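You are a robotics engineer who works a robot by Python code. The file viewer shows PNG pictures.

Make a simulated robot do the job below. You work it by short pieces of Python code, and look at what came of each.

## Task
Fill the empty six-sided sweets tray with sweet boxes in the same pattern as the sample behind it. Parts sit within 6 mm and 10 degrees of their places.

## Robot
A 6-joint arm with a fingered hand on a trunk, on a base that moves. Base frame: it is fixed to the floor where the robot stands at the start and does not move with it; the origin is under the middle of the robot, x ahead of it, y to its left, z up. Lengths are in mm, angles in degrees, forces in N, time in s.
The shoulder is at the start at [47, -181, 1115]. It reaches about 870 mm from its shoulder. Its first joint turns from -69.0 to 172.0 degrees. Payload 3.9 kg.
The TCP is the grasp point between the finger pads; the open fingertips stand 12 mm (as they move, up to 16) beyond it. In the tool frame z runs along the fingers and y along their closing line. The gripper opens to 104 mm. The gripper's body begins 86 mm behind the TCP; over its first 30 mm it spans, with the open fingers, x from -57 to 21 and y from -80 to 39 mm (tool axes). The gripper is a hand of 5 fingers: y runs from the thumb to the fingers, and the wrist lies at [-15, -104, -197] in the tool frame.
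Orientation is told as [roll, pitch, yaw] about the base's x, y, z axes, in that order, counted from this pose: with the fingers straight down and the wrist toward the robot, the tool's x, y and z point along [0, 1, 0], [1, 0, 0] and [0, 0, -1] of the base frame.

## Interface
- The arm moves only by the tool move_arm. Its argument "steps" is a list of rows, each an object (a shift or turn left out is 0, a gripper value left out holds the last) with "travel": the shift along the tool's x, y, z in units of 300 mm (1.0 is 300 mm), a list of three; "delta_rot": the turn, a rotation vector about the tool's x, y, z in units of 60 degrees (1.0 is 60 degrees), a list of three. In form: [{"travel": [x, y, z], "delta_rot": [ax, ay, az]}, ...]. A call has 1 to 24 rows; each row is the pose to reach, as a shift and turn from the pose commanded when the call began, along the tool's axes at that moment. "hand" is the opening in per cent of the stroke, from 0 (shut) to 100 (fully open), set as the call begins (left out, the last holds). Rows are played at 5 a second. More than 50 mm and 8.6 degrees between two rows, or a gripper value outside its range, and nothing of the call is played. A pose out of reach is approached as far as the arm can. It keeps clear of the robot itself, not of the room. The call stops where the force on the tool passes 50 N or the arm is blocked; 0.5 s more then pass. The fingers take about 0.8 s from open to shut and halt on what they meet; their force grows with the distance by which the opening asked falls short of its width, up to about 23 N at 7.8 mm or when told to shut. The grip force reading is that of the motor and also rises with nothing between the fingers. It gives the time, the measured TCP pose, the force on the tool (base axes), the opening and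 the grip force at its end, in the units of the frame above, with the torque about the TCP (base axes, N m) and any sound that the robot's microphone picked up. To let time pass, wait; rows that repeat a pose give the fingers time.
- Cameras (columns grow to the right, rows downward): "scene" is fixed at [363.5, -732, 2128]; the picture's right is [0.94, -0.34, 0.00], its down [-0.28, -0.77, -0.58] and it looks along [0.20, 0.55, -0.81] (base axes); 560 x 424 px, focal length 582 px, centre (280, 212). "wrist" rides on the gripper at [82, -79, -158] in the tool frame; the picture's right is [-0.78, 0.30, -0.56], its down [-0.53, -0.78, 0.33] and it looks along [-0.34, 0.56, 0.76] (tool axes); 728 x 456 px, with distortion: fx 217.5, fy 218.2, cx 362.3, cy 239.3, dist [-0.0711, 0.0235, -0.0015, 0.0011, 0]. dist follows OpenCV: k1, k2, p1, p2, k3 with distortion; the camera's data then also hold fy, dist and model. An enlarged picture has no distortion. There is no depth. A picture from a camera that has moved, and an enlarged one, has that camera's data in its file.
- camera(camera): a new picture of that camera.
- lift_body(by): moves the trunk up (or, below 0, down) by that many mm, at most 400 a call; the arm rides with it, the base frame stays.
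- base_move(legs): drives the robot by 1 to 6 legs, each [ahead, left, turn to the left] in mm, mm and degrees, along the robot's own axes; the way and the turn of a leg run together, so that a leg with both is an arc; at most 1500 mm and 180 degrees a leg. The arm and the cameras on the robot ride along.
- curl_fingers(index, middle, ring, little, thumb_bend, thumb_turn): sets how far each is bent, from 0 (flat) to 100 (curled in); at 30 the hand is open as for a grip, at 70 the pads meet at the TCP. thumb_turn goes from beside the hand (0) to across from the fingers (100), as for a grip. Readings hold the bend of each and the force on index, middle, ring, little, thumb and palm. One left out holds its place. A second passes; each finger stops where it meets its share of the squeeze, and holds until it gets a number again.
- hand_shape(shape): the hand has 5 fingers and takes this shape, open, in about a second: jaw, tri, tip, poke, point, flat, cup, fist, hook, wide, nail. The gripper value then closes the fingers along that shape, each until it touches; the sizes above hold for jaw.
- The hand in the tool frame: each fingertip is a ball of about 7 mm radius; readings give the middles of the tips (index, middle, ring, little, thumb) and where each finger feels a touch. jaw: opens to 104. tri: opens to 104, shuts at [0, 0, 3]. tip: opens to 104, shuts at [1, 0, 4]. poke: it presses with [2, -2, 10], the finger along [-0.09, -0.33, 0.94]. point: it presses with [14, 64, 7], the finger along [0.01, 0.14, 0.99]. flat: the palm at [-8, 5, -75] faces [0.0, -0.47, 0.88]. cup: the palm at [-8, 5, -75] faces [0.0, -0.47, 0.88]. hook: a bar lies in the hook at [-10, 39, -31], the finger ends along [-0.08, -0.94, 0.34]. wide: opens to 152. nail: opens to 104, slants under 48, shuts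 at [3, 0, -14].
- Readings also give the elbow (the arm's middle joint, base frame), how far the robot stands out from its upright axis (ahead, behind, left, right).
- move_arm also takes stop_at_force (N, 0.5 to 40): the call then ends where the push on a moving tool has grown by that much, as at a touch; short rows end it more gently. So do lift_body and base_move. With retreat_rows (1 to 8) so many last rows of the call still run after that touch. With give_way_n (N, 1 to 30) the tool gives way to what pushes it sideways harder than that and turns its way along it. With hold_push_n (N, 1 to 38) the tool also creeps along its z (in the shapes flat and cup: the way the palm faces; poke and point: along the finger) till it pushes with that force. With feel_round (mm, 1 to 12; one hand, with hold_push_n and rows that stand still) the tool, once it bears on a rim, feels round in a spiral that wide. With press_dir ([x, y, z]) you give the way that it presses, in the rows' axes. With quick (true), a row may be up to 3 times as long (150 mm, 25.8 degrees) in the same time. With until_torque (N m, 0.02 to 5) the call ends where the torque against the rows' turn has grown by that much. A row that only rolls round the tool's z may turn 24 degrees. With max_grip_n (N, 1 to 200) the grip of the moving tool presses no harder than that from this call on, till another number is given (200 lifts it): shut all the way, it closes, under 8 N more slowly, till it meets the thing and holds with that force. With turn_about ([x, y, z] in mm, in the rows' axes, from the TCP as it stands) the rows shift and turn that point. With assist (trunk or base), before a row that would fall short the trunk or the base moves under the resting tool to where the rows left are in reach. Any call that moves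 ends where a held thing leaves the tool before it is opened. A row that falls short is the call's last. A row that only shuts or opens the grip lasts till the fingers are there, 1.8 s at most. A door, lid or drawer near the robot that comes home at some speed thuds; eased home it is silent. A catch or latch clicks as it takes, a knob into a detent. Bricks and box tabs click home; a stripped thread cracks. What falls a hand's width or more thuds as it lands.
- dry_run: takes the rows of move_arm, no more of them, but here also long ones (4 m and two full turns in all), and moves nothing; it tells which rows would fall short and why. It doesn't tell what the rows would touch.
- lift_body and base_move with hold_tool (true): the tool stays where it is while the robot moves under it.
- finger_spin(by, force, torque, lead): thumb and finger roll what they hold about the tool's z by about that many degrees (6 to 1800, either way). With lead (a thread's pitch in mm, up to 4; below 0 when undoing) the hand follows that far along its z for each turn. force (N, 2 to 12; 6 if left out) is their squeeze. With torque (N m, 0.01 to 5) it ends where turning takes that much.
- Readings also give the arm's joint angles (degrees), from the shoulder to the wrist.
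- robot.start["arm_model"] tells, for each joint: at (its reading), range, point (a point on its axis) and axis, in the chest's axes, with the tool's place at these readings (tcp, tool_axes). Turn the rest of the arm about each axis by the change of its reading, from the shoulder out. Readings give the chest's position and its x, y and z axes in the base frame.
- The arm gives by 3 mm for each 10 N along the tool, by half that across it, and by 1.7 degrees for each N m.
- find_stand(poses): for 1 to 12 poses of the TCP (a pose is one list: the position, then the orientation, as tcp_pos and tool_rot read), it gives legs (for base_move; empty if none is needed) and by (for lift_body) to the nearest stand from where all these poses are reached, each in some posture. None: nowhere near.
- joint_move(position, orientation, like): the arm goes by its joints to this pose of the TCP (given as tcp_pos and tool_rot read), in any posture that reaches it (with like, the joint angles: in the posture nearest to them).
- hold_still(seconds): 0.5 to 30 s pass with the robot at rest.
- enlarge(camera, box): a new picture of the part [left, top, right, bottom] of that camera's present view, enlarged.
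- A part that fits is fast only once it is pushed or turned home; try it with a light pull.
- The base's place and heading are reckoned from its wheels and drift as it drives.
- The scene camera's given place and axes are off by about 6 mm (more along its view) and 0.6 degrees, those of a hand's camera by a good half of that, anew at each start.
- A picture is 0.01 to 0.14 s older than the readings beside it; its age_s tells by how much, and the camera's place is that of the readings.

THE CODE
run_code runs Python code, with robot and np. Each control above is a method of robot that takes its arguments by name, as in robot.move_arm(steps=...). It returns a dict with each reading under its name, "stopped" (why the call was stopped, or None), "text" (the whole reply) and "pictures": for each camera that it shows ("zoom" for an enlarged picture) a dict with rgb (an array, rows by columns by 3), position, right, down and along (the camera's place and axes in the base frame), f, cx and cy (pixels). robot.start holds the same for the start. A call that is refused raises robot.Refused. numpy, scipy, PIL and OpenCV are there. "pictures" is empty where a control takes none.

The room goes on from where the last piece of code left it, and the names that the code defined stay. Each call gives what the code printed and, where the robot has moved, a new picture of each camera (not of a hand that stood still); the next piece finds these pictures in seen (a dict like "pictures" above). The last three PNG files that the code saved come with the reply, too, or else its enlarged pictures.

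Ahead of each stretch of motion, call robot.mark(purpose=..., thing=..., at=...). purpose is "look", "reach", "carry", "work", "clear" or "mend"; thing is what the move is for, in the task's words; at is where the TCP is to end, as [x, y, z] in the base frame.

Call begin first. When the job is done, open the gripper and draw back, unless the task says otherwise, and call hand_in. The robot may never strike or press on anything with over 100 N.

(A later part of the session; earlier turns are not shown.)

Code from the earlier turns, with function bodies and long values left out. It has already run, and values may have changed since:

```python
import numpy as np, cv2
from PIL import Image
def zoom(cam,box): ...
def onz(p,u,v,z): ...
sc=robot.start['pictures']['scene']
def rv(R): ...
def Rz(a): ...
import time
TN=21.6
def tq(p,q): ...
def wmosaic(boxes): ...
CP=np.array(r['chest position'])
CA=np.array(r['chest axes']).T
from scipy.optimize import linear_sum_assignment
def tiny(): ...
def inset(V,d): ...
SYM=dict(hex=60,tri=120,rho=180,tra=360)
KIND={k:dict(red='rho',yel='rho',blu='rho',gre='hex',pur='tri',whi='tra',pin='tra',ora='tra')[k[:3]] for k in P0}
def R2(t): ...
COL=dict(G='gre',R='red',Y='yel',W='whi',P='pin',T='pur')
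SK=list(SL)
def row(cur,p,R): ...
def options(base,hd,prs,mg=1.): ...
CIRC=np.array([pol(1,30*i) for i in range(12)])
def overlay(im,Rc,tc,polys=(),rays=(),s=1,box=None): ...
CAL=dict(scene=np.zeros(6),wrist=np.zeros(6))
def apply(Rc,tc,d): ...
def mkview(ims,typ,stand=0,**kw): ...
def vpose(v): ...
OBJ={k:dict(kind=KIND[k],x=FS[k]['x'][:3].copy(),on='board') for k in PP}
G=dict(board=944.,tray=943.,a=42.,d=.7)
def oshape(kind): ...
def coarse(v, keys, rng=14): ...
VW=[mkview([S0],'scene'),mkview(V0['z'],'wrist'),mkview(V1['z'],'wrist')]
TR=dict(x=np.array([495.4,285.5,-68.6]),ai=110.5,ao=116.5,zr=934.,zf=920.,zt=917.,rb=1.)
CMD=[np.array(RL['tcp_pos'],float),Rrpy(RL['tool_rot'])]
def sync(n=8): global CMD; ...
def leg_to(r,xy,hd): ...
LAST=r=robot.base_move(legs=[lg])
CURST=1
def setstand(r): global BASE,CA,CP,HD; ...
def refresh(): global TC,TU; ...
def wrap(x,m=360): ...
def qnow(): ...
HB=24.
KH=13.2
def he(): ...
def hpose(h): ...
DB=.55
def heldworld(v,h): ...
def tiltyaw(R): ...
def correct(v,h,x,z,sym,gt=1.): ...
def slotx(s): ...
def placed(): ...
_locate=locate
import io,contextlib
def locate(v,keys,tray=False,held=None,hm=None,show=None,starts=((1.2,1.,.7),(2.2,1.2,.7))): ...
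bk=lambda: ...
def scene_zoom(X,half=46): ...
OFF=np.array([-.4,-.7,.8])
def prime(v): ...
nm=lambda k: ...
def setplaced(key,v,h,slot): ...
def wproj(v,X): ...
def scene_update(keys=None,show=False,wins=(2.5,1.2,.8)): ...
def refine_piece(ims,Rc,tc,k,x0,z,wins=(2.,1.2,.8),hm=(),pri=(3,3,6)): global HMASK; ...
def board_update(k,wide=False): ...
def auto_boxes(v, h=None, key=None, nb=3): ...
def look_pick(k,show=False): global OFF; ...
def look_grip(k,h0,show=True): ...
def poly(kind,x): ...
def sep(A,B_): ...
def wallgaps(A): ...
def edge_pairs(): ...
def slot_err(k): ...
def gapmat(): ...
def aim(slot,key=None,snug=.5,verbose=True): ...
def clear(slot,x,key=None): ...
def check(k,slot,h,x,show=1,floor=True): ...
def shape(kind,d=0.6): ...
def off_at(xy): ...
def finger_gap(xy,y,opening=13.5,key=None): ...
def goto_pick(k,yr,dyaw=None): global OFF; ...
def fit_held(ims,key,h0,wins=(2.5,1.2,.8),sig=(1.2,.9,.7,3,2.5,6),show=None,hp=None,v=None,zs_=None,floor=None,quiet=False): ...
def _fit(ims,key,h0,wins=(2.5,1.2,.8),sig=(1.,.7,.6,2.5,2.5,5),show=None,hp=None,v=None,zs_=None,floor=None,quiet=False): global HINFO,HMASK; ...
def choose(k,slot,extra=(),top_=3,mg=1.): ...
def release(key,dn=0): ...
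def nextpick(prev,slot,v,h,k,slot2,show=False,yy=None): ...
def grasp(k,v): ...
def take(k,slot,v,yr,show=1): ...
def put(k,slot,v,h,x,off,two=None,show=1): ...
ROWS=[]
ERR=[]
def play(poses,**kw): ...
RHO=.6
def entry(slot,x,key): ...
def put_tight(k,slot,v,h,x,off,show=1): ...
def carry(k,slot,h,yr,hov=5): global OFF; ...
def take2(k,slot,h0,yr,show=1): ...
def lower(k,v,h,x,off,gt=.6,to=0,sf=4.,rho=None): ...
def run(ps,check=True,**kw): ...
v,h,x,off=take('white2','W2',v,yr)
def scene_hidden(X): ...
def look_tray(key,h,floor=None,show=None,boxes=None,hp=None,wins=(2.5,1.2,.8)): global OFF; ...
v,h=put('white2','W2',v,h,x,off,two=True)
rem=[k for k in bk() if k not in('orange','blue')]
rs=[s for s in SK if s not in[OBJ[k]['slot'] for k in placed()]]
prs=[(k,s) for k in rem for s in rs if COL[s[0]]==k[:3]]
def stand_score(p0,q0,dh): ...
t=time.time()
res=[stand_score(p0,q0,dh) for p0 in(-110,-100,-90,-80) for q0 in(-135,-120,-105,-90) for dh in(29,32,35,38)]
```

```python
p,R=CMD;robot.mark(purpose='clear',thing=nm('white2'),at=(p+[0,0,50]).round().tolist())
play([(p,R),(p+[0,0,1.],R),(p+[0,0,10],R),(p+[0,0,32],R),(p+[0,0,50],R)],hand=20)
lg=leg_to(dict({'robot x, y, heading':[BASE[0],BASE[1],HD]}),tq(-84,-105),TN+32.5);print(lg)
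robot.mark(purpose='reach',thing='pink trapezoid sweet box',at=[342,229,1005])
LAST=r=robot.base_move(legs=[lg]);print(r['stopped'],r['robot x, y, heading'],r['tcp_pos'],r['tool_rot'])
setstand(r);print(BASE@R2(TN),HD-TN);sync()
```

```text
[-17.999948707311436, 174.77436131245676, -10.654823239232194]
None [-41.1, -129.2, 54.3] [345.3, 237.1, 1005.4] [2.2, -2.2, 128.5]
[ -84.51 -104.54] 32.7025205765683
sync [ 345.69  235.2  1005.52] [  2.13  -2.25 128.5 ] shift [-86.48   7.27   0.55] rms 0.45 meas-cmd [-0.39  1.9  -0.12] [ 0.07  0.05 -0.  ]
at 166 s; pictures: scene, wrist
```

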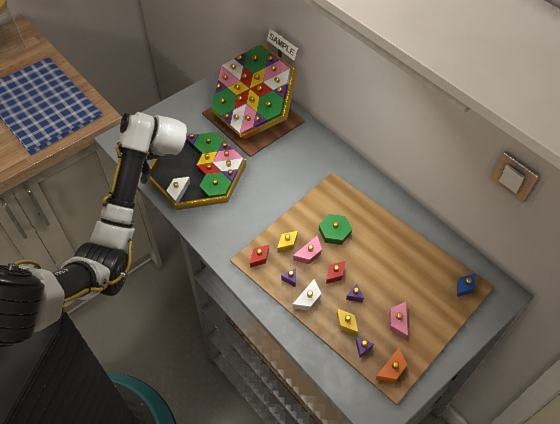

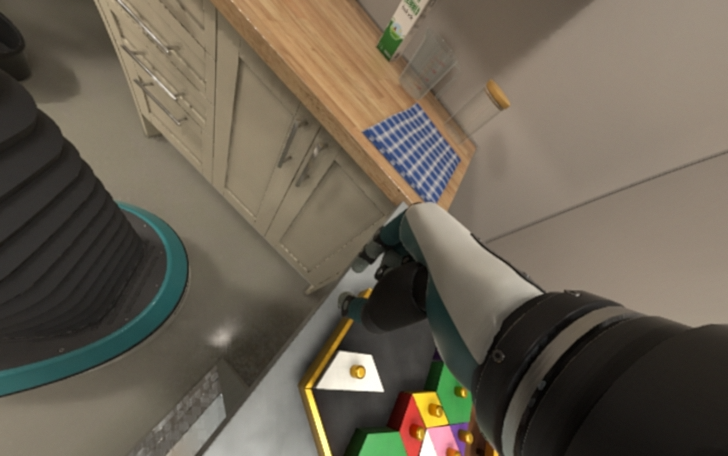

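```python
scene_update(['white2'])
zs=wmosaic([[290,320,420,410],[290,375,440,456],[370,350,490,456]])
v=mkview(zs,'wrist',stand=CURST);HMASK=[]
ks=['white2','red3','yel2','green3','green2','pink3','white3']
print(coarse(v,ks,12))
for wins in((3,1.5,.8),(1.2,.8)):_locate(v,ks,True,None,wins,None,sig=(8,.5))
Rc,tc=vpose(v);Rn,tn=apply(v['R'],v['t'],CAL['wrist'])
dR=Rc@Rn.T;print('rot',np.degrees(rv(dR)));dth=np.degrees(rv(dR))[2]
Xw=np.r_[OBJ['white2']['x'][:2],G['tray']];Xr=dR.T@(Xw-tc)+tn;print('white2 in reckoned frame',Xr-Xw)
def shift_world(dth,Xw,Xr):
    Rm=Rz(-dth);tm=np.r_[Xr[:2],0]-Rm@np.r_[Xw[:2],0]
    for o in list(OBJ.values())+[TR]:o['x']=np.r_[(Rm@np.r_[o['x'][:2],0]+tm)[:2],o['x'][2]-dth]
    Rs_,ts_=vpose(VW[0]);CAL['scene']=np.zeros(6);VW[0].update(R=Rm@Rs_,t=Rm@ts_+tm,d=np.zeros(6));refresh()
shift_world(dth,Xw,Xr)
v['d']=np.zeros(6);locate(v,ks,tray=True);print('OFF',heldworld(v,np.zeros(6))[3]-CMD[0])
OFFS=[(np.array([650,-100.]),np.array([-1.,-2.,.3]))];tiny()
```

```text
white2  W2 err (0.3 -0.1 -1.1) moved (0.3 0.3 -0.0) edges 4 res 0.14
(array([0., 2., 0.]), np.float64(3.8456422282483333))
locate n 52 mad 0.05 d [-0.76  0.65 -0.28 -0.03  0.12  0.26] bad []
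locate n 52 mad 0.05 d [-0.76  0.65 -0.27 -0.04  0.12  0.26] bad []
rot [ 0.06  0.11 -0.26]
white2 in reckoned frame [-0.28  1.09  0.53]
score 46.2 locate n 52 mad 0.05 d [-0.19  0.46  0.28  0.06  0.01  0.05] bad []
OFF [-1.18  0.37 -0.19]
at 166 s; pictures: t.png
```

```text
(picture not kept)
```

```python
OFFT=np.array([-.6,-.4,.3])
k='pink1';board_update(k);yy=choose(k,'P2');goto_pick(k,yy[0]);v=look_pick(k)
v,h,x,off=take(k,'P2',v,yy[1])
```

```text
board pink1 [-0.03 -0.02 -0.01] edges 4 res 0.09
pink1 P2 [(0.95, 35.0, 63.0, 9.0, -155.0, 2.0), (1.05, 30.0, 58.0, 9.0, -150.0, 2.0), (1.14, 25.0, 53.0, 9.0, -145.0, 2.0)]
plan rows 13 margin 6.6 dq 8.9 via (0, 0) q [ 35.  49.  56.  71. -81. -60.]
score 32.6 locate n 40 mad 0.06 d [-0.47  0.14 -1.08  0.16 -0.02 -0.01] bad []
target pink1 [0.06 0.03 0.11] edges 4 res 0.27
OFF [ 1.13  0.81 -0.49] [ 0.23 -0.35 -0.02]
descend by [ -2.05  -2.87 -19.21] knob off by [-2.01  1.71  0.59] ff 0.0 0.0 Fz -0.3
w 9.6 ff [0.9, 0.4]
ff [5.0, 5.1]
aim P2 [-0.45 -0.23 -0.83] gaps {'G0': 2.4, 'W2': 0.42, 'w4': 1.24, 'w5': 0.9} future min 0.93 entry [1. 0.] -> 1.04
entry [1.35 0.36] {'G0': 1.0, 'W2': 1.25, 'w4': 2.63, 'w5': 1.45}
yaw 35 -> 62
plan rows 12 margin 12.3 dq 8.2 via (0, 0) q [ 37.  12.  80.  46. -96. -54.]
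finger gaps {} ff [2.1, 2.1]
score 34.0 locate n 40 mad 0.04 d [ 1.07  2.08  0.48  0.18  0.11 -0.04] bad []
held [   0.64   -2.38   12.69   -2.67    0.96 -154.22] +- [0.2 0.2 0.7 1.1 0.8 0.5] edges [3, 1] res 0.7
held at [464.44 202.96 971.37] yaw err 0.51 tilt [ 2.23 -1.82] xy err [ 3.48 -0.08] true-cmd [ 1.11 -0.58  0.33] [ 0.06  0.12 -0.26]
at 175 s; pictures: scene, wrist, a.png
```

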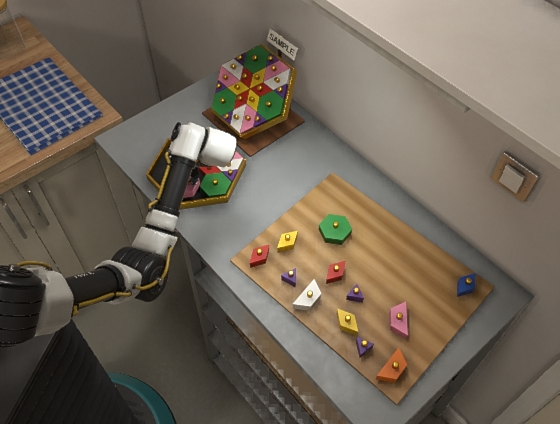

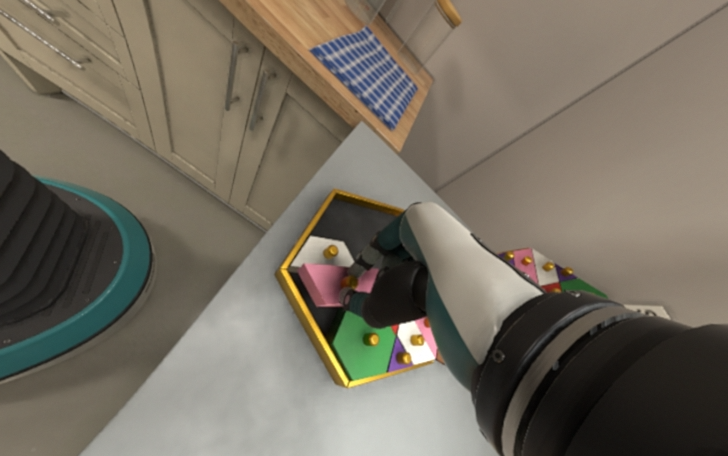

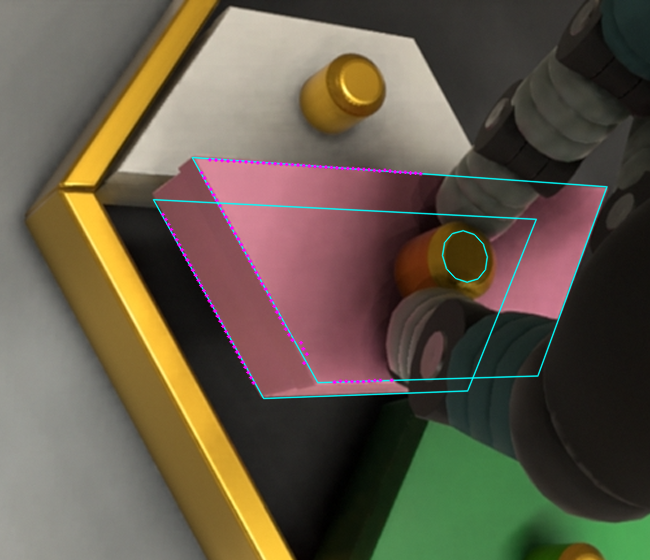

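```python
def lineup(k,slot,v,h,x,off,gt=.8,z=26.5):
    with contextlib.redirect_stdout(io.StringIO()):pe,Re=correct(v,h,x+np.r_[off,0],G['tray']+z,SYM[KIND[k]],gt=gt)
    pe=pe+.2*(heldworld(v,h)[3]-CMD[0]-OFFT);ps=[(pe+[0,0,1.5],Re),(pe,Re)]
    t=robot.dry_run(steps=[row(CMD,*p) for p in ps])['text'];assert t.startswith('every'),t
    play(ps,stop_at_force=3.);assert not LAST['stopped']
    v,h=look_tray(k,h,show=1,wins=(2,1.2,.8));return v,h
def entry_gaps(k,slot,v,h):
    Rw,tw,_,_=heldworld(v,h);tl,yw=tiltyaw(Rw);b=tw-Rw[:,2]*HB;g=clear(slot,np.r_[b[:2],yw],k)
    print('bottom z %.1f'%(b[2]-G['tray']),'tilt',tl,'yaw err %.1f'%wrap(yw-slotx(slot)[2],SYM[KIND[k]]),'gaps at bottom',g,'ff',LAST['finger forces'][::4]);return min(g.values(),default=9)
v,h=lineup('pink1','P2',v,h,x,off);g=entry_gaps('pink1','P2',v,h);correct(v,h,x+np.r_[off,0],G['tray'],360);
```

```text
score 33.2 locate n 38 mad 0.03 d [0.38 0.66 0.13 0.12 0.   0.04] bad []
held [   0.43   -2.44   12.64   -3.03    3.13 -156.92] +- [0.2 0.2 0.5 0.6 0.4 0.4] edges [3, 2] res 0.8
bottom z 2.8 tilt [-1.11 -1.44] yaw err -3.0 gaps at bottom {'G0': 1.28, 'W2': 0.14, 'w4': 2.37, 'w5': 1.11} ff [1.9, 1.9]
held at [460.31 203.32 969.57] yaw err -2.17 tilt [-1.11 -1.44] xy err [-0.65  0.28] true-cmd [-0.08 -0.36  0.61] [ 0.13 -0.17  0.23]
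at 176 s; pictures: scene, wrist, a.png
```

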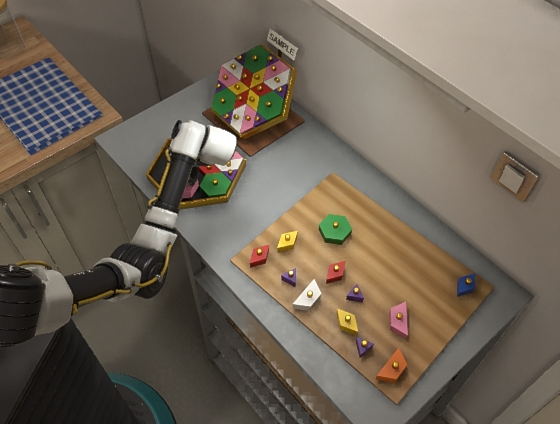

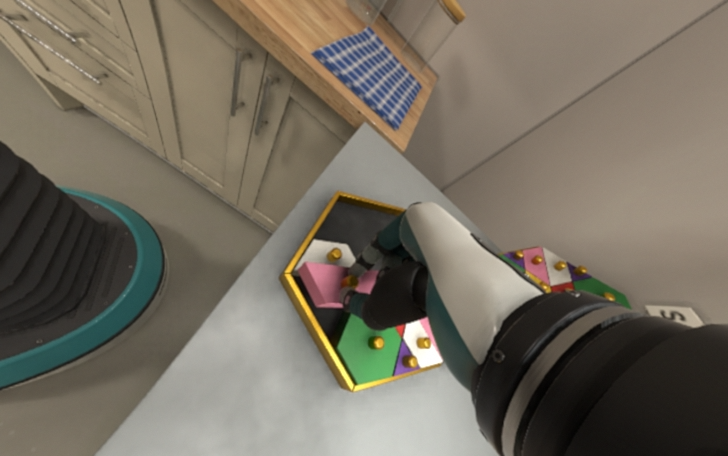

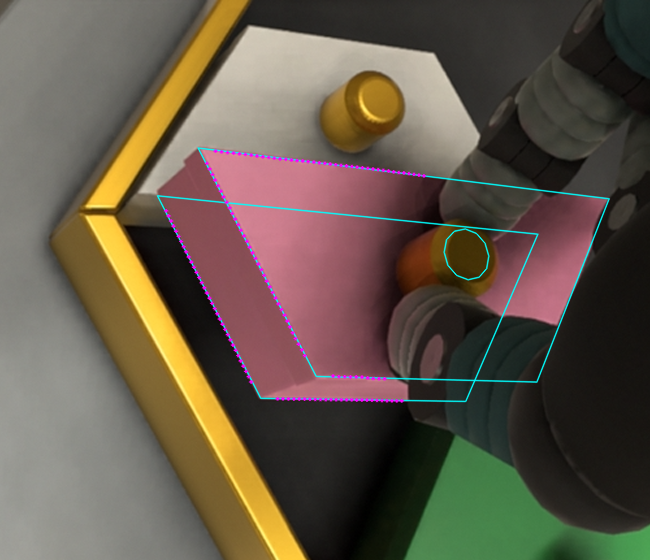

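```python
def lower(k,v,h,x,off,gt=.6,to=0,sf=4.,rho=None):
    sym=SYM[KIND[k]]
    with contextlib.redirect_stdout(io.StringIO()):pe,Re=correct(v,h,x,G['tray'],sym,gt=gt)
    H=CMD[0][2]-pe[2];pe=pe+(1-(RHO if rho is None else rho))*(heldworld(v,h)[3]-CMD[0]-OFFT)
    prof=[(26,1),(21,1),(16,1),(11,.8),(7,.5),(3.5,.2),(1.2,0)]
    prof=[(z,f) for z,f in prof if z<H-1 and z>to+.5]+[(to,np.interp(to,[1.2,3.5,7,11,16],[0,.2,.5,.8,1]))]
    if 25<H<=27:prof=[(H-.7,1)]+prof
    ps=[(pe+np.r_[off*f,z],Re) for z,f in prof]
    t=robot.dry_run(steps=[row(CMD,*p) for p in ps])['text'];assert t.startswith('every'),t
    r=play(ps,stop_at_force=sf)
    if r['stopped']:sync()
    print('F',r['ft_force'],'ff',r['finger forces'][::4])
v,h=put_tight('pink1','P2',v,h,x,off)
```

```text
F [0.4, 0.2, 0.5] ff [3.3, 3.4]
score 35.2 locate n 44 mad 0.03 d [-0.46 -0.07 -0.15  0.1   0.1   0.02] bad []
held [   0.24   -2.37   12.61   -3.35    3.04 -156.12] +- [0.2 0.2 0.5 0.6 0.4 0.4] edges [3, 2] res 0.6
held at [460.69 202.95 960.95] yaw err 0.57 tilt [-0.23 -0.66] xy err [1.08 0.28] true-cmd [-0.61 -0.55  0.71] [0.13 0.1  0.02]
vs nominal [ 0.62  0.04 -0.26] gaps {'G0': 1.24, 'W2': 0.69, 'w4': 2.39, 'w5': 1.37}
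F [0.9, 0.1, 0.1] ff [4.4, 4.2]
score 30.4 locate n 36 mad 0.03 d [-0.47 -0.05 -0.17  0.07  0.07  0.04] bad []
held [   0.25   -2.26   12.63   -3.46    2.86 -155.11] +- [0.4 0.3 0.6 2.  1.5 0.8] edges [3] res 0.2
held at [459.08 201.97 942.71] yaw err 1.08 tilt [-0.07 -0.57] xy err [-0.53 -0.71] true-cmd [-1.12 -1.29  0.6 ] [0.05 0.3  0.1 ]
vs nominal [-0.98 -0.94  0.25] gaps {'G0': 3.06, 'W2': -0.31, 'w4': 0.57, 'w5': 0.03}
at 179 s; pictures: scene, wrist, a.png
```

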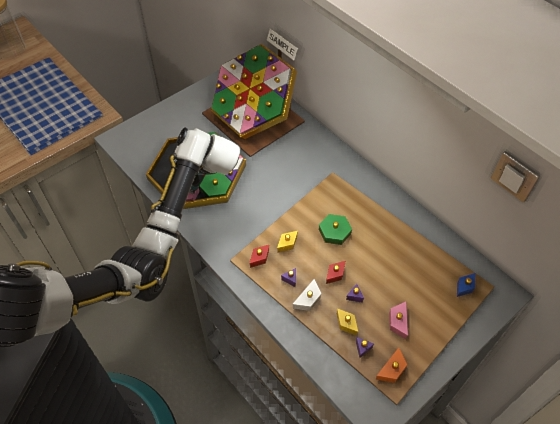

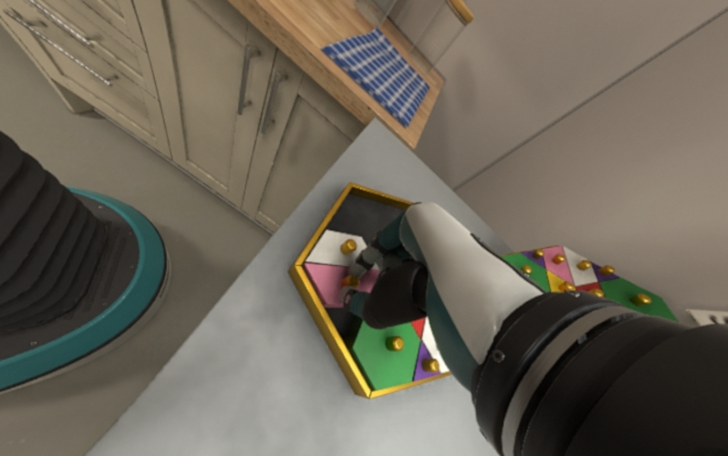

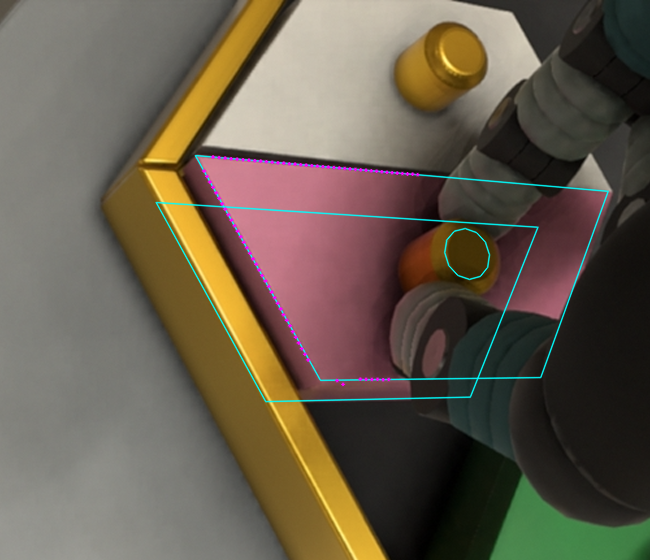

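```python
v,yr=nextpick('pink1','P2',v,h,'yel3','Y2')
v,h,x,off=take('yel3','Y2',v,yr);entry_gaps('yel3','Y2',v,h);
```

```text
board yel3 [ 0.04  0.02 -0.08] edges 4 res 0.14
yel3 Y2 [(3.94, -100.0, 53.0, 9.0, -26.0, 2.0), (4.03, -105.0, 48.0, 9.0, -21.0, 2.0), (4.12, -110.0, 43.0, 9.0, -16.0, 2.0)]
release to 20
plan rows 24 margin 7.0 dq 7.8 via (0, 0.25) q [ -3.  61.  84.  25. -89.  97.]
pink1   P2 err (-0.6 -1.0 -0.0) moved (0.4 -0.1 -0.3) edges 4 res 0.11
green3  G0 err (0.5 -0.6 -1.2) moved (-0.1 0.1 0.0) edges 6 res 0.11
white2  W2 err (0.2 -0.1 -1.1) moved (-0.0 0.0 0.0) edges 4 res 0.09
score 29.9 locate n 38 mad 0.07 d [ 0.18 -1.14  2.01  0.1   0.09  0.01] bad []
target yel3 [-0.1   0.11 -0.03] edges 4 res 0.09
OFF [ 0.81 -3.75 -0.82] [-0.05 -0.05  0.22]
descend by [ -0.93   3.03 -19.21] knob off by [-0.92  1.07  1.14] ff 0.0 0.0 Fz -0.1
w 14.0 ff [0.1, 0.1]
ff [8.0, 7.9]
aim Y2 [ 0.36 -1.2  -0.88] gaps {'P2': 1.48, 'R0': 1.48, 'Y0': 1.87, 'G0': 0.88, 'W2': 1.45} future min 0.93 entry [-0.16  0.58] -> 1.37
entry [-0.47  1.74] {'P2': 1.69, 'R0': 1.29, 'Y0': 1.68, 'G0': 2.34, 'W2': 1.64}
yaw -100 -> 53
plan rows 23 margin 7.4 dq 8.2 via (30, 0) q [ 45.   9.  66.  39. -87. -52.]
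finger gaps {} ff [10.4, 10.2]
score 48.6 locate n 56 mad 0.05 d [-0.31  1.13  0.3   0.07  0.04  0.01] bad []
held [  2.39  -0.39  11.51  -0.14   3.64 154.45] +- [0.1 0.2 0.4 0.4 0.5 0.3] edges [3, 1, 3, 2] res 2.8
held at [492.74 245.48 971.94] yaw err 0.49 tilt [-1.31 -0.51] xy err [0.41 0.71] true-cmd [ 0.28 -0.88 -0.35] [ 0.04  0.06 -0.11]
bottom z 5.2 tilt [-1.31 -0.51] yaw err -0.4 gaps at bottom {'P2': 2.59, 'R0': 0.9, 'Y0': 1.29, 'G0': 1.7, 'W2': 2.2} ff [10.4, 10.2]
at 194 s; pictures: scene, wrist, a.png
```

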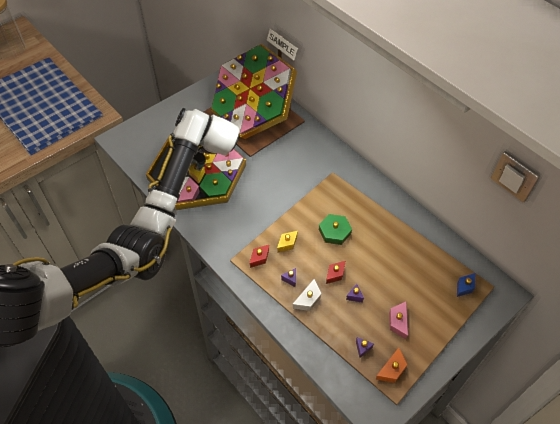

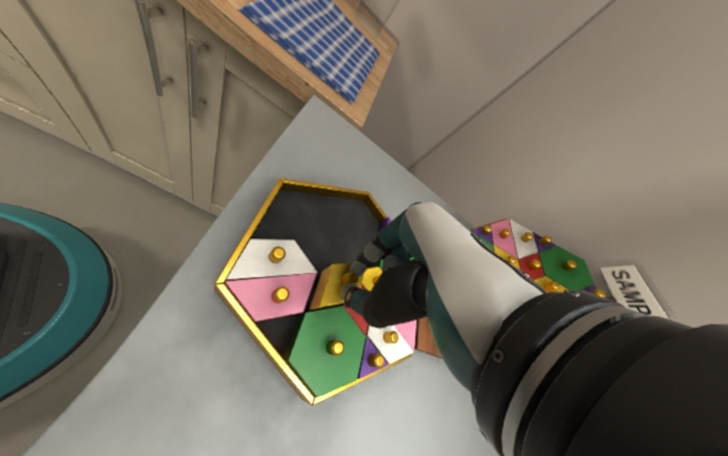

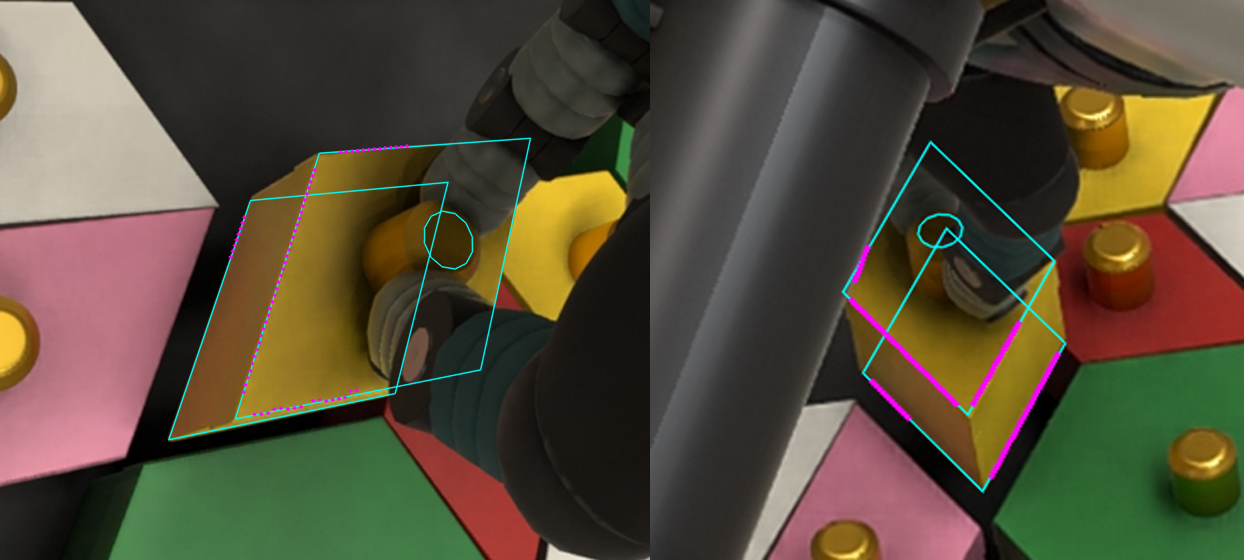

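```python
OFFT=np.array([-.2,-.7,.3])
v,h=put_tight('yel3','Y2',v,h,x,off)
```

```text
F [-0.5, 0.8, 0.2] ff [7.7, 7.8]
score 43.2 locate n 50 mad 0.06 d [ 0.51 -0.35  1.16  0.09  0.01 -0.08] bad []
held [  3.53  -2.05   8.96   1.09   2.42 154.64] +- [0.3 0.3 0.6 2.4 0.8 0.3] edges [3, 2] res 1.0
held at [491.95 242.22 962.78] yaw err 0.17 tilt [0.64 1.24] xy err [-0.85 -0.82] true-cmd [ 0.34 -1.35 -0.64] [-0.16  0.04 -0.16]
vs nominal [-0.49 -2.02 -0.71] gaps {'P2': 0.48, 'R0': 2.66, 'Y0': 3.05, 'G0': 0.95, 'W2': 0.85}
NOT AS EXPECTED
score 43.1 locate n 50 mad 0.06 d [ 0.52 -0.34  1.16  0.09  0.01 -0.08] bad []
held [  3.31  -1.75   9.03  -0.54   1.98 154.58] +- [0.3 0.3 0.5 2.5 0.8 0.3] edges [3, 2] res 4.2
held at [492.08 242.57 962.72] yaw err 0.06 tilt [ 1.52 -0.19] xy err [-0.72 -0.46] true-cmd [ 0.35 -1.35 -0.64] [-0.16  0.04 -0.16]
vs nominal [-0.36 -1.67 -0.82] gaps {'P2': 0.67, 'R0': 2.35, 'Y0': 2.74, 'G0': 1.12, 'W2': 0.72}
at 196 s; pictures: scene, wrist, a.png
```

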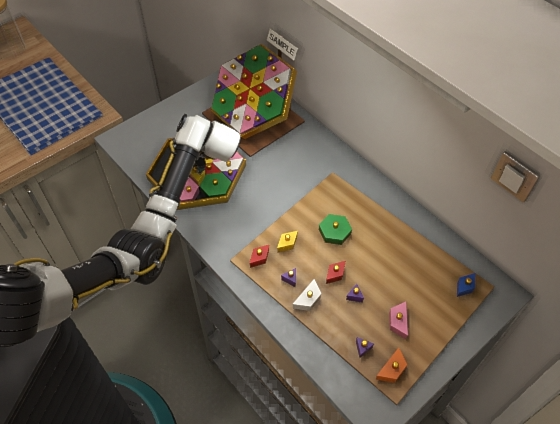

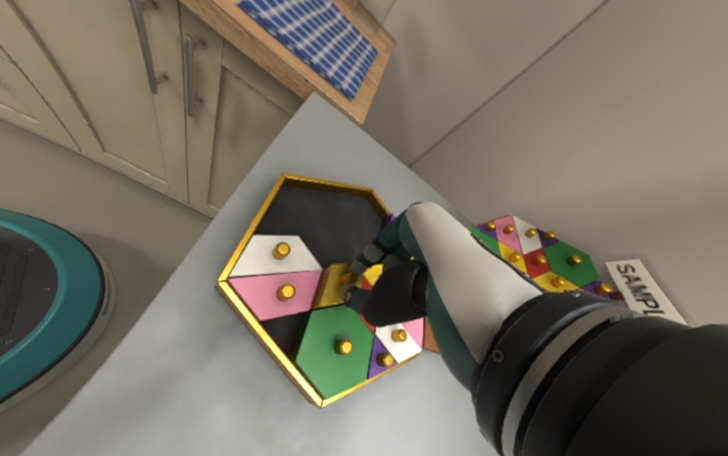

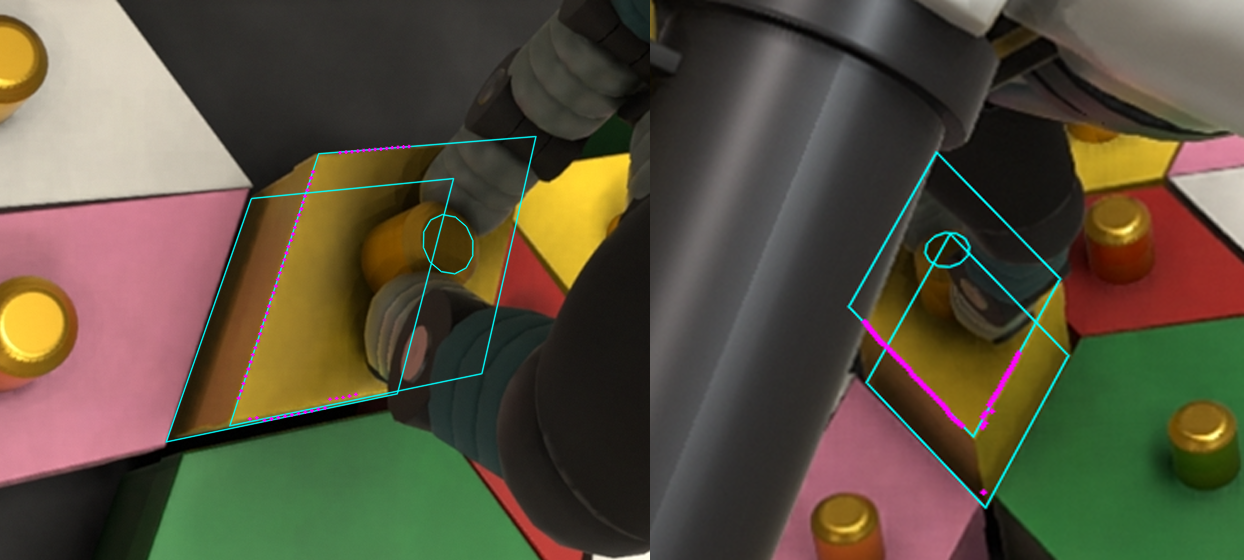

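```python
_fh=fit_held
def fit_held(ims,key,h0,hp=None,sig=(1.2,.8,.35,3,2.5,6),**kw):
    hp=np.array(h0 if hp is None else hp,float);hp[2]=np.clip(hp[2],11.6,12.8);h0=np.array(h0,float);h0[2]=hp[2]
    return _fh(ims,key,h0,hp=hp,sig=sig,**kw)
hprev=np.array([2.39,-.6,11.8,-.14,3.4,154.45])
h=fit_held(v['ims'][:1],'yel3',hprev,v=v,zs_=v['zc'],wins=(1.2,1,.8),show='a.png');entry_gaps('yel3','Y2',v,h);correct(v,h,x,G['tray'],180)
h_=fit_held(v['ims'][:1],'yel3',hprev,v=v,wins=(1.2,1,.8));correct(v,h_,x,G['tray'],180);
```

```text
held [  2.2   -0.1   11.86  -2.2    3.45 153.93] +- [0.2 0.2 0.3 2.1 0.7 0.3] edges [3, 2] res 0.7
bottom z -6.7 tilt [ 0.59 -2.21] yaw err -1.5 gaps at bottom {'P2': 2.53, 'R0': -0.22, 'Y0': 0.17, 'G0': 1.58, 'W2': 2.93} ff [7.7, 7.8]
held at [492.64 244.63 960.  ] yaw err -0.64 tilt [ 0.59 -2.21] xy err [-0.16  1.6 ] true-cmd [ 0.35 -1.35 -0.64] [-0.16  0.04 -0.16]
held [  2.58  -0.93  11.69   1.62  -0.7  155.81] +- [0.4 0.3 0.4 2.8 1.5 0.4] edges [3] res 1.7
held at [492.5  243.72 960.12] yaw err 1.36 tilt [3.47 2.64] xy err [-0.3   0.68] true-cmd [ 0.35 -1.35 -0.64] [-0.16  0.04 -0.16]
at 196 s; pictures: a.png
```

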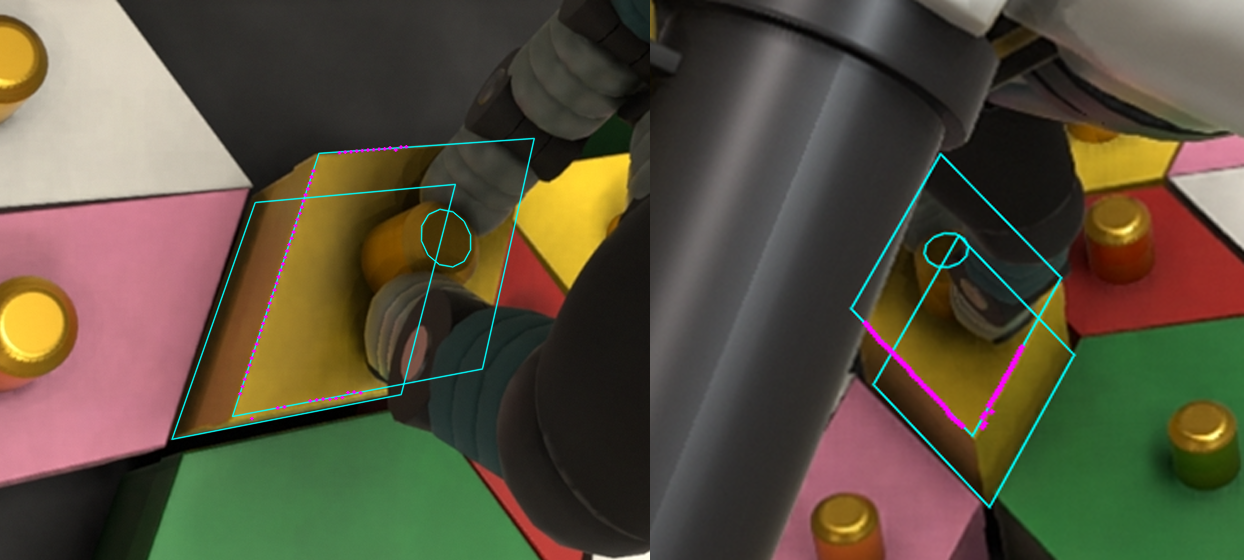

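```python
h=np.array([2.6,-.8,11.5,-.3,3.0,154.5])
lower('yel3',v,h,x,off*.5,gt=.3,to=0,rho=.7)
v,h=check('yel3','Y2',h,x,floor=True)
```

```text
F [0.3, -0.2, -0.1] ff [7.7, 7.4]
score 41.8 locate n 48 mad 0.06 d [0.83 0.25 0.1  0.1  0.04 0.04] bad []
held [  2.78  -0.81  11.78  -0.02   3.21 155.66] +- [0.1 0.1 0.2 0.3 0.3 0.3] edges [3, 2] res 0.8
held at [492.67 243.57 942.87] yaw err 1.14 tilt [0.17 0.09] xy err [-0.13  0.54] true-cmd [ 0.24 -0.6   0.04] [-0.13 -0.09 -0.18]
vs nominal [ 0.23 -0.67  0.26] gaps {'P2': 1.96, 'R0': 1.66, 'Y0': 2.4, 'G0': 0.72, 'W2': 1.33}
at 197 s; pictures: scene, wrist, a.png
```

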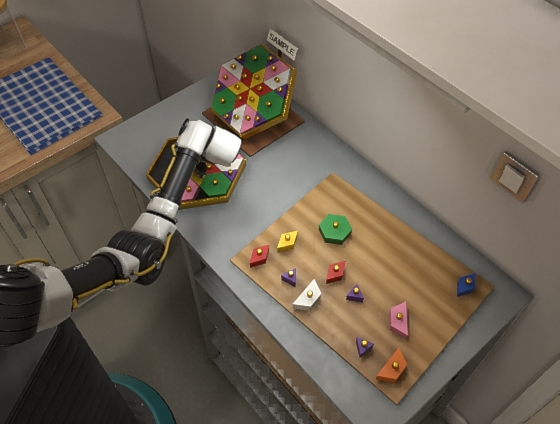

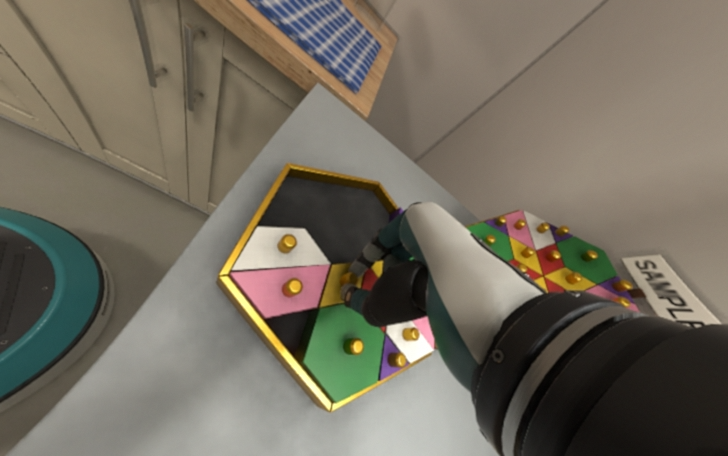

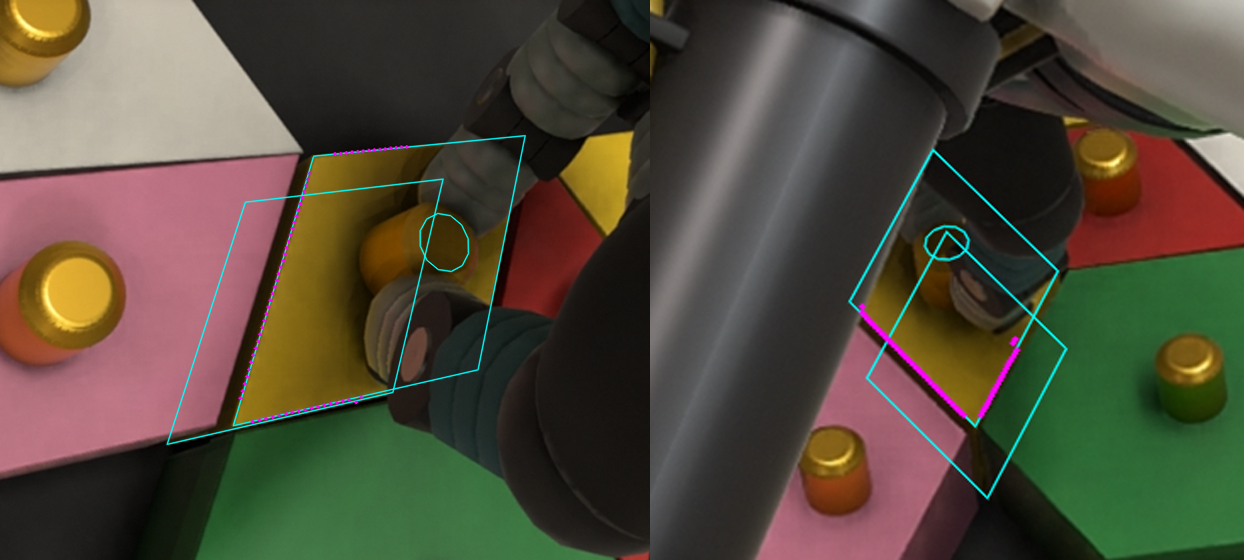

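```python
for k in('pur1','pur4','pur5'):
    for s,ex in(('T5',()),('T4',('W2',)),('T3',('P1',))):choose(k,s,extra=ex,top_=2)
```

```text
pur1 T5 [(1.94, 80.0, 2.0, 9.0, 26.0, 2.0), (2.06, 75.0, -3.0, 9.0, 31.0, 2.0)]
pur1 T4 [(0.91, 40.0, 22.0, 9.0, -54.0, 2.0), (0.94, 45.0, 27.0, 9.0, -59.0, 2.0)]
pur1 T3 [(4.31, 85.0, 7.0, 5.4, 21.0, 0.0), (4.9, -105.0, 57.0, 9.0, -29.0, 1.0)]
pur4 T5 [(1.12, 5.0, 26.0, 9.0, 2.0, 2.0), (1.26, 0.0, 21.0, 9.0, 7.0, 2.0)]
pur4 T4 [(2.62, -25.0, 56.0, 3.1, 32.0, 2.0), (2.7, -60.0, 21.0, 9.0, -53.0, 2.0)]
pur4 T3 [(1.12, 5.0, 26.0, 9.0, 2.0, 2.0), (1.26, 0.0, 21.0, 9.0, 7.0, 2.0)]
pur5 T5 [(4.4, -120.0, -27.0, 9.0, 55.0, 2.0), (4.49, -125.0, -32.0, 9.0, 60.0, 2.0)]
pur5 T4 [(4.31, -130.0, 23.0, 9.0, -55.0, 2.0), (4.34, -125.0, 28.0, 9.0, 60.0, 2.0)]
pur5 T3 [(7.26, -150.0, 63.0, 9.0, -35.0, 0.0)]
at 197 s; pictures: none, as the robot has not moved
```

```python
v,yr=nextpick('yel3','Y2',v,h,'pur5','T5',yy=(-117.,-24.))
v,h,x,off=take('pur5','T5',v,yr);entry_gaps('pur5','T5',v,h);
```

```text
board pur5 [ 0.22  0.13 -0.12] edges 3 res 0.16
release to 20
plan rows 24 margin 4.3 dq 8.4 via (30, 0) q [ -1.  64.  75.  29. -92. 106.]
pink1   P2 err (-0.5 -1.1 -0.1) moved (0.1 -0.1 -0.0) edges 4 res 0.10
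red3    R0 err (1.2 -1.4 -0.3) moved (0.0 0.0 -0.0) edges 4 res 0.15
yel2    Y0 err (0.9 -0.8 1.9) moved (0.0 0.0 -0.0) edges 4 res 0.06
green3  G0 err (0.6 -0.8 -1.3) moved (0.1 -0.1 -0.1) edges 6 res 0.13
yel3    Y2 err (0.2 -0.7 0.2) moved (-0.0 -0.1 -0.0) edges 4 res 0.06
white2  W2 err (0.3 -0.2 -1.1) moved (0.1 -0.1 -0.0) edges 4 res 0.08
score 22.2 locate n 28 mad 0.03 d [ 0.61 -1.    1.04  0.02 -0.09  0.01] bad []
target pur5 [-0.02 -0.03  0.08] edges 3 res 0.02
OFF [ 0.74 -2.16 -0.1 ] [ 0.12  0.29 -0.19]
descend by [ -0.12  -1.05 -20.57] knob off by [ 0.85 -0.09 -0.58] ff 0.0 0.1 Fz -0.2
w 10.3 ff [4.6, 4.4]
aim T5 [ 0.24 -0.18 -0.3 ] gaps {'P2': 1.03, 'G0': 0.88, 'Y2': 0.91, 'w5': 1.01} future min 0.92 entry [ 0. -0.] -> 0.88
entry [-0.29 -0.08] {'P2': 0.85, 'G0': 1.18, 'Y2': 1.2, 'w5': 0.9}
yaw -117 -> -25
plan rows 16 margin 5.2 dq 8.4 via (30, 0) q [ 25.  -5.  92. -20. -81.  22.]
finger gaps {} ff [2.3, 2.3]
score 69.4 locate n 76 mad 0.04 d [ 1.59 -0.62  1.46 -0.11 -0.02 -0.03] bad []
held [  3.48  -3.9   11.8    0.26   3.44 171.69] +- [0.1 0.2 0.3 0.8 0.8 0.5] edges [2, 2, 1] res 1.0
held at [482.99 183.87 971.41] yaw err -0.39 tilt [-0.37  1.34] xy err [-0.88 -0.09] true-cmd [ 1.48 -0.72 -0.47] [ 0.08  0.21 -0.01]
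bottom z 4.7 tilt [-0.37  1.34] yaw err -0.7 gaps at bottom {'P2': -0.27, 'G0': 2.75, 'Y2': 2.49, 'w5': 0.32} ff [2.3, 2.3]
at 211 s; pictures: scene, wrist, a.png
```

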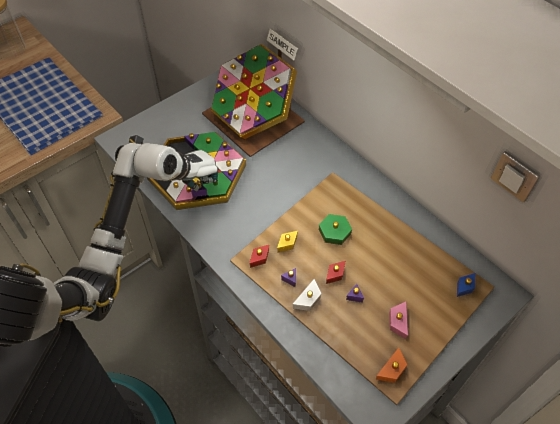

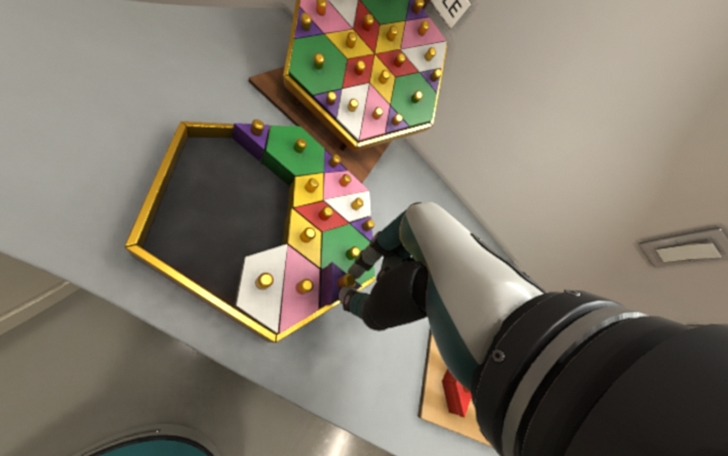

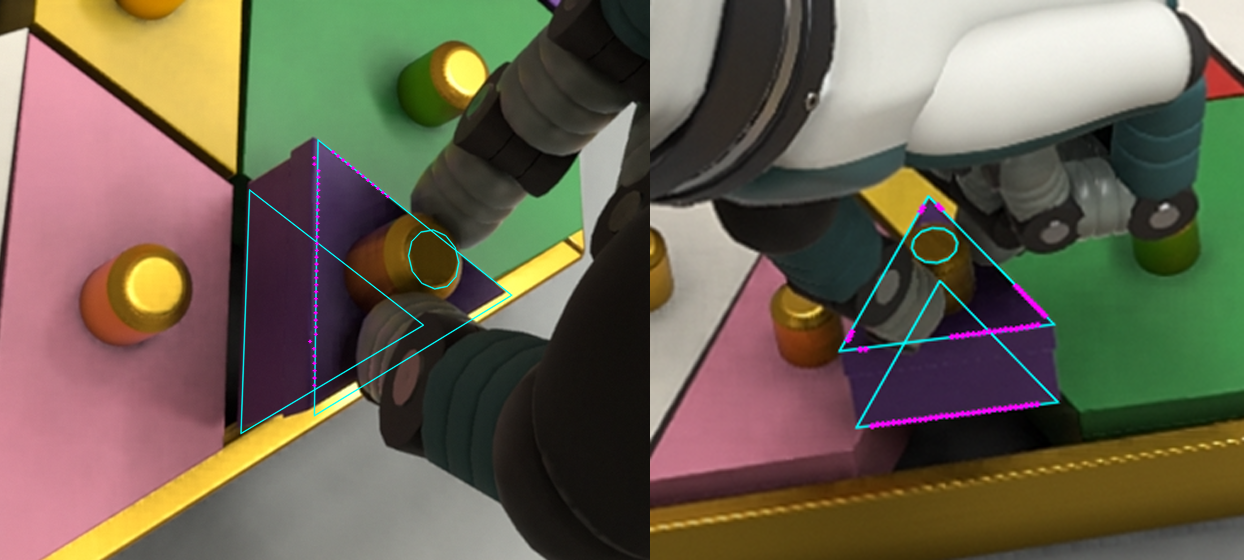

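```python
def bright(im,g=.55):
    d=dict(im);d.pop('fl',None);d['rgb']=(255*(im['rgb']/255.)**g).astype(np.uint8);return d
def showheld(v,h,key,name='a.png',s=2.6,box=(150,70,430,370)):
    V=oshape(KIND[key]);Vb=inset(V,DB);R,t=hpose(h);Rc,tc=he()
    P_=[np.c_[V,np.zeros(len(V))]@R.T+t,np.c_[Vb,np.full(len(V),-HB)]@R.T+t,np.c_[CIRC*4.2,np.full(12,KH)]@R.T+t]
    b=bright(v['ims'][0]);Image.fromarray(np.hstack([overlay(b,Rc,tc,[],s=s,box=box),overlay(b,Rc,tc,P_,s=s,box=box)])).save(name)
showheld(v,h,'pur5')
```

```text
at 211 s; pictures: a.png
```

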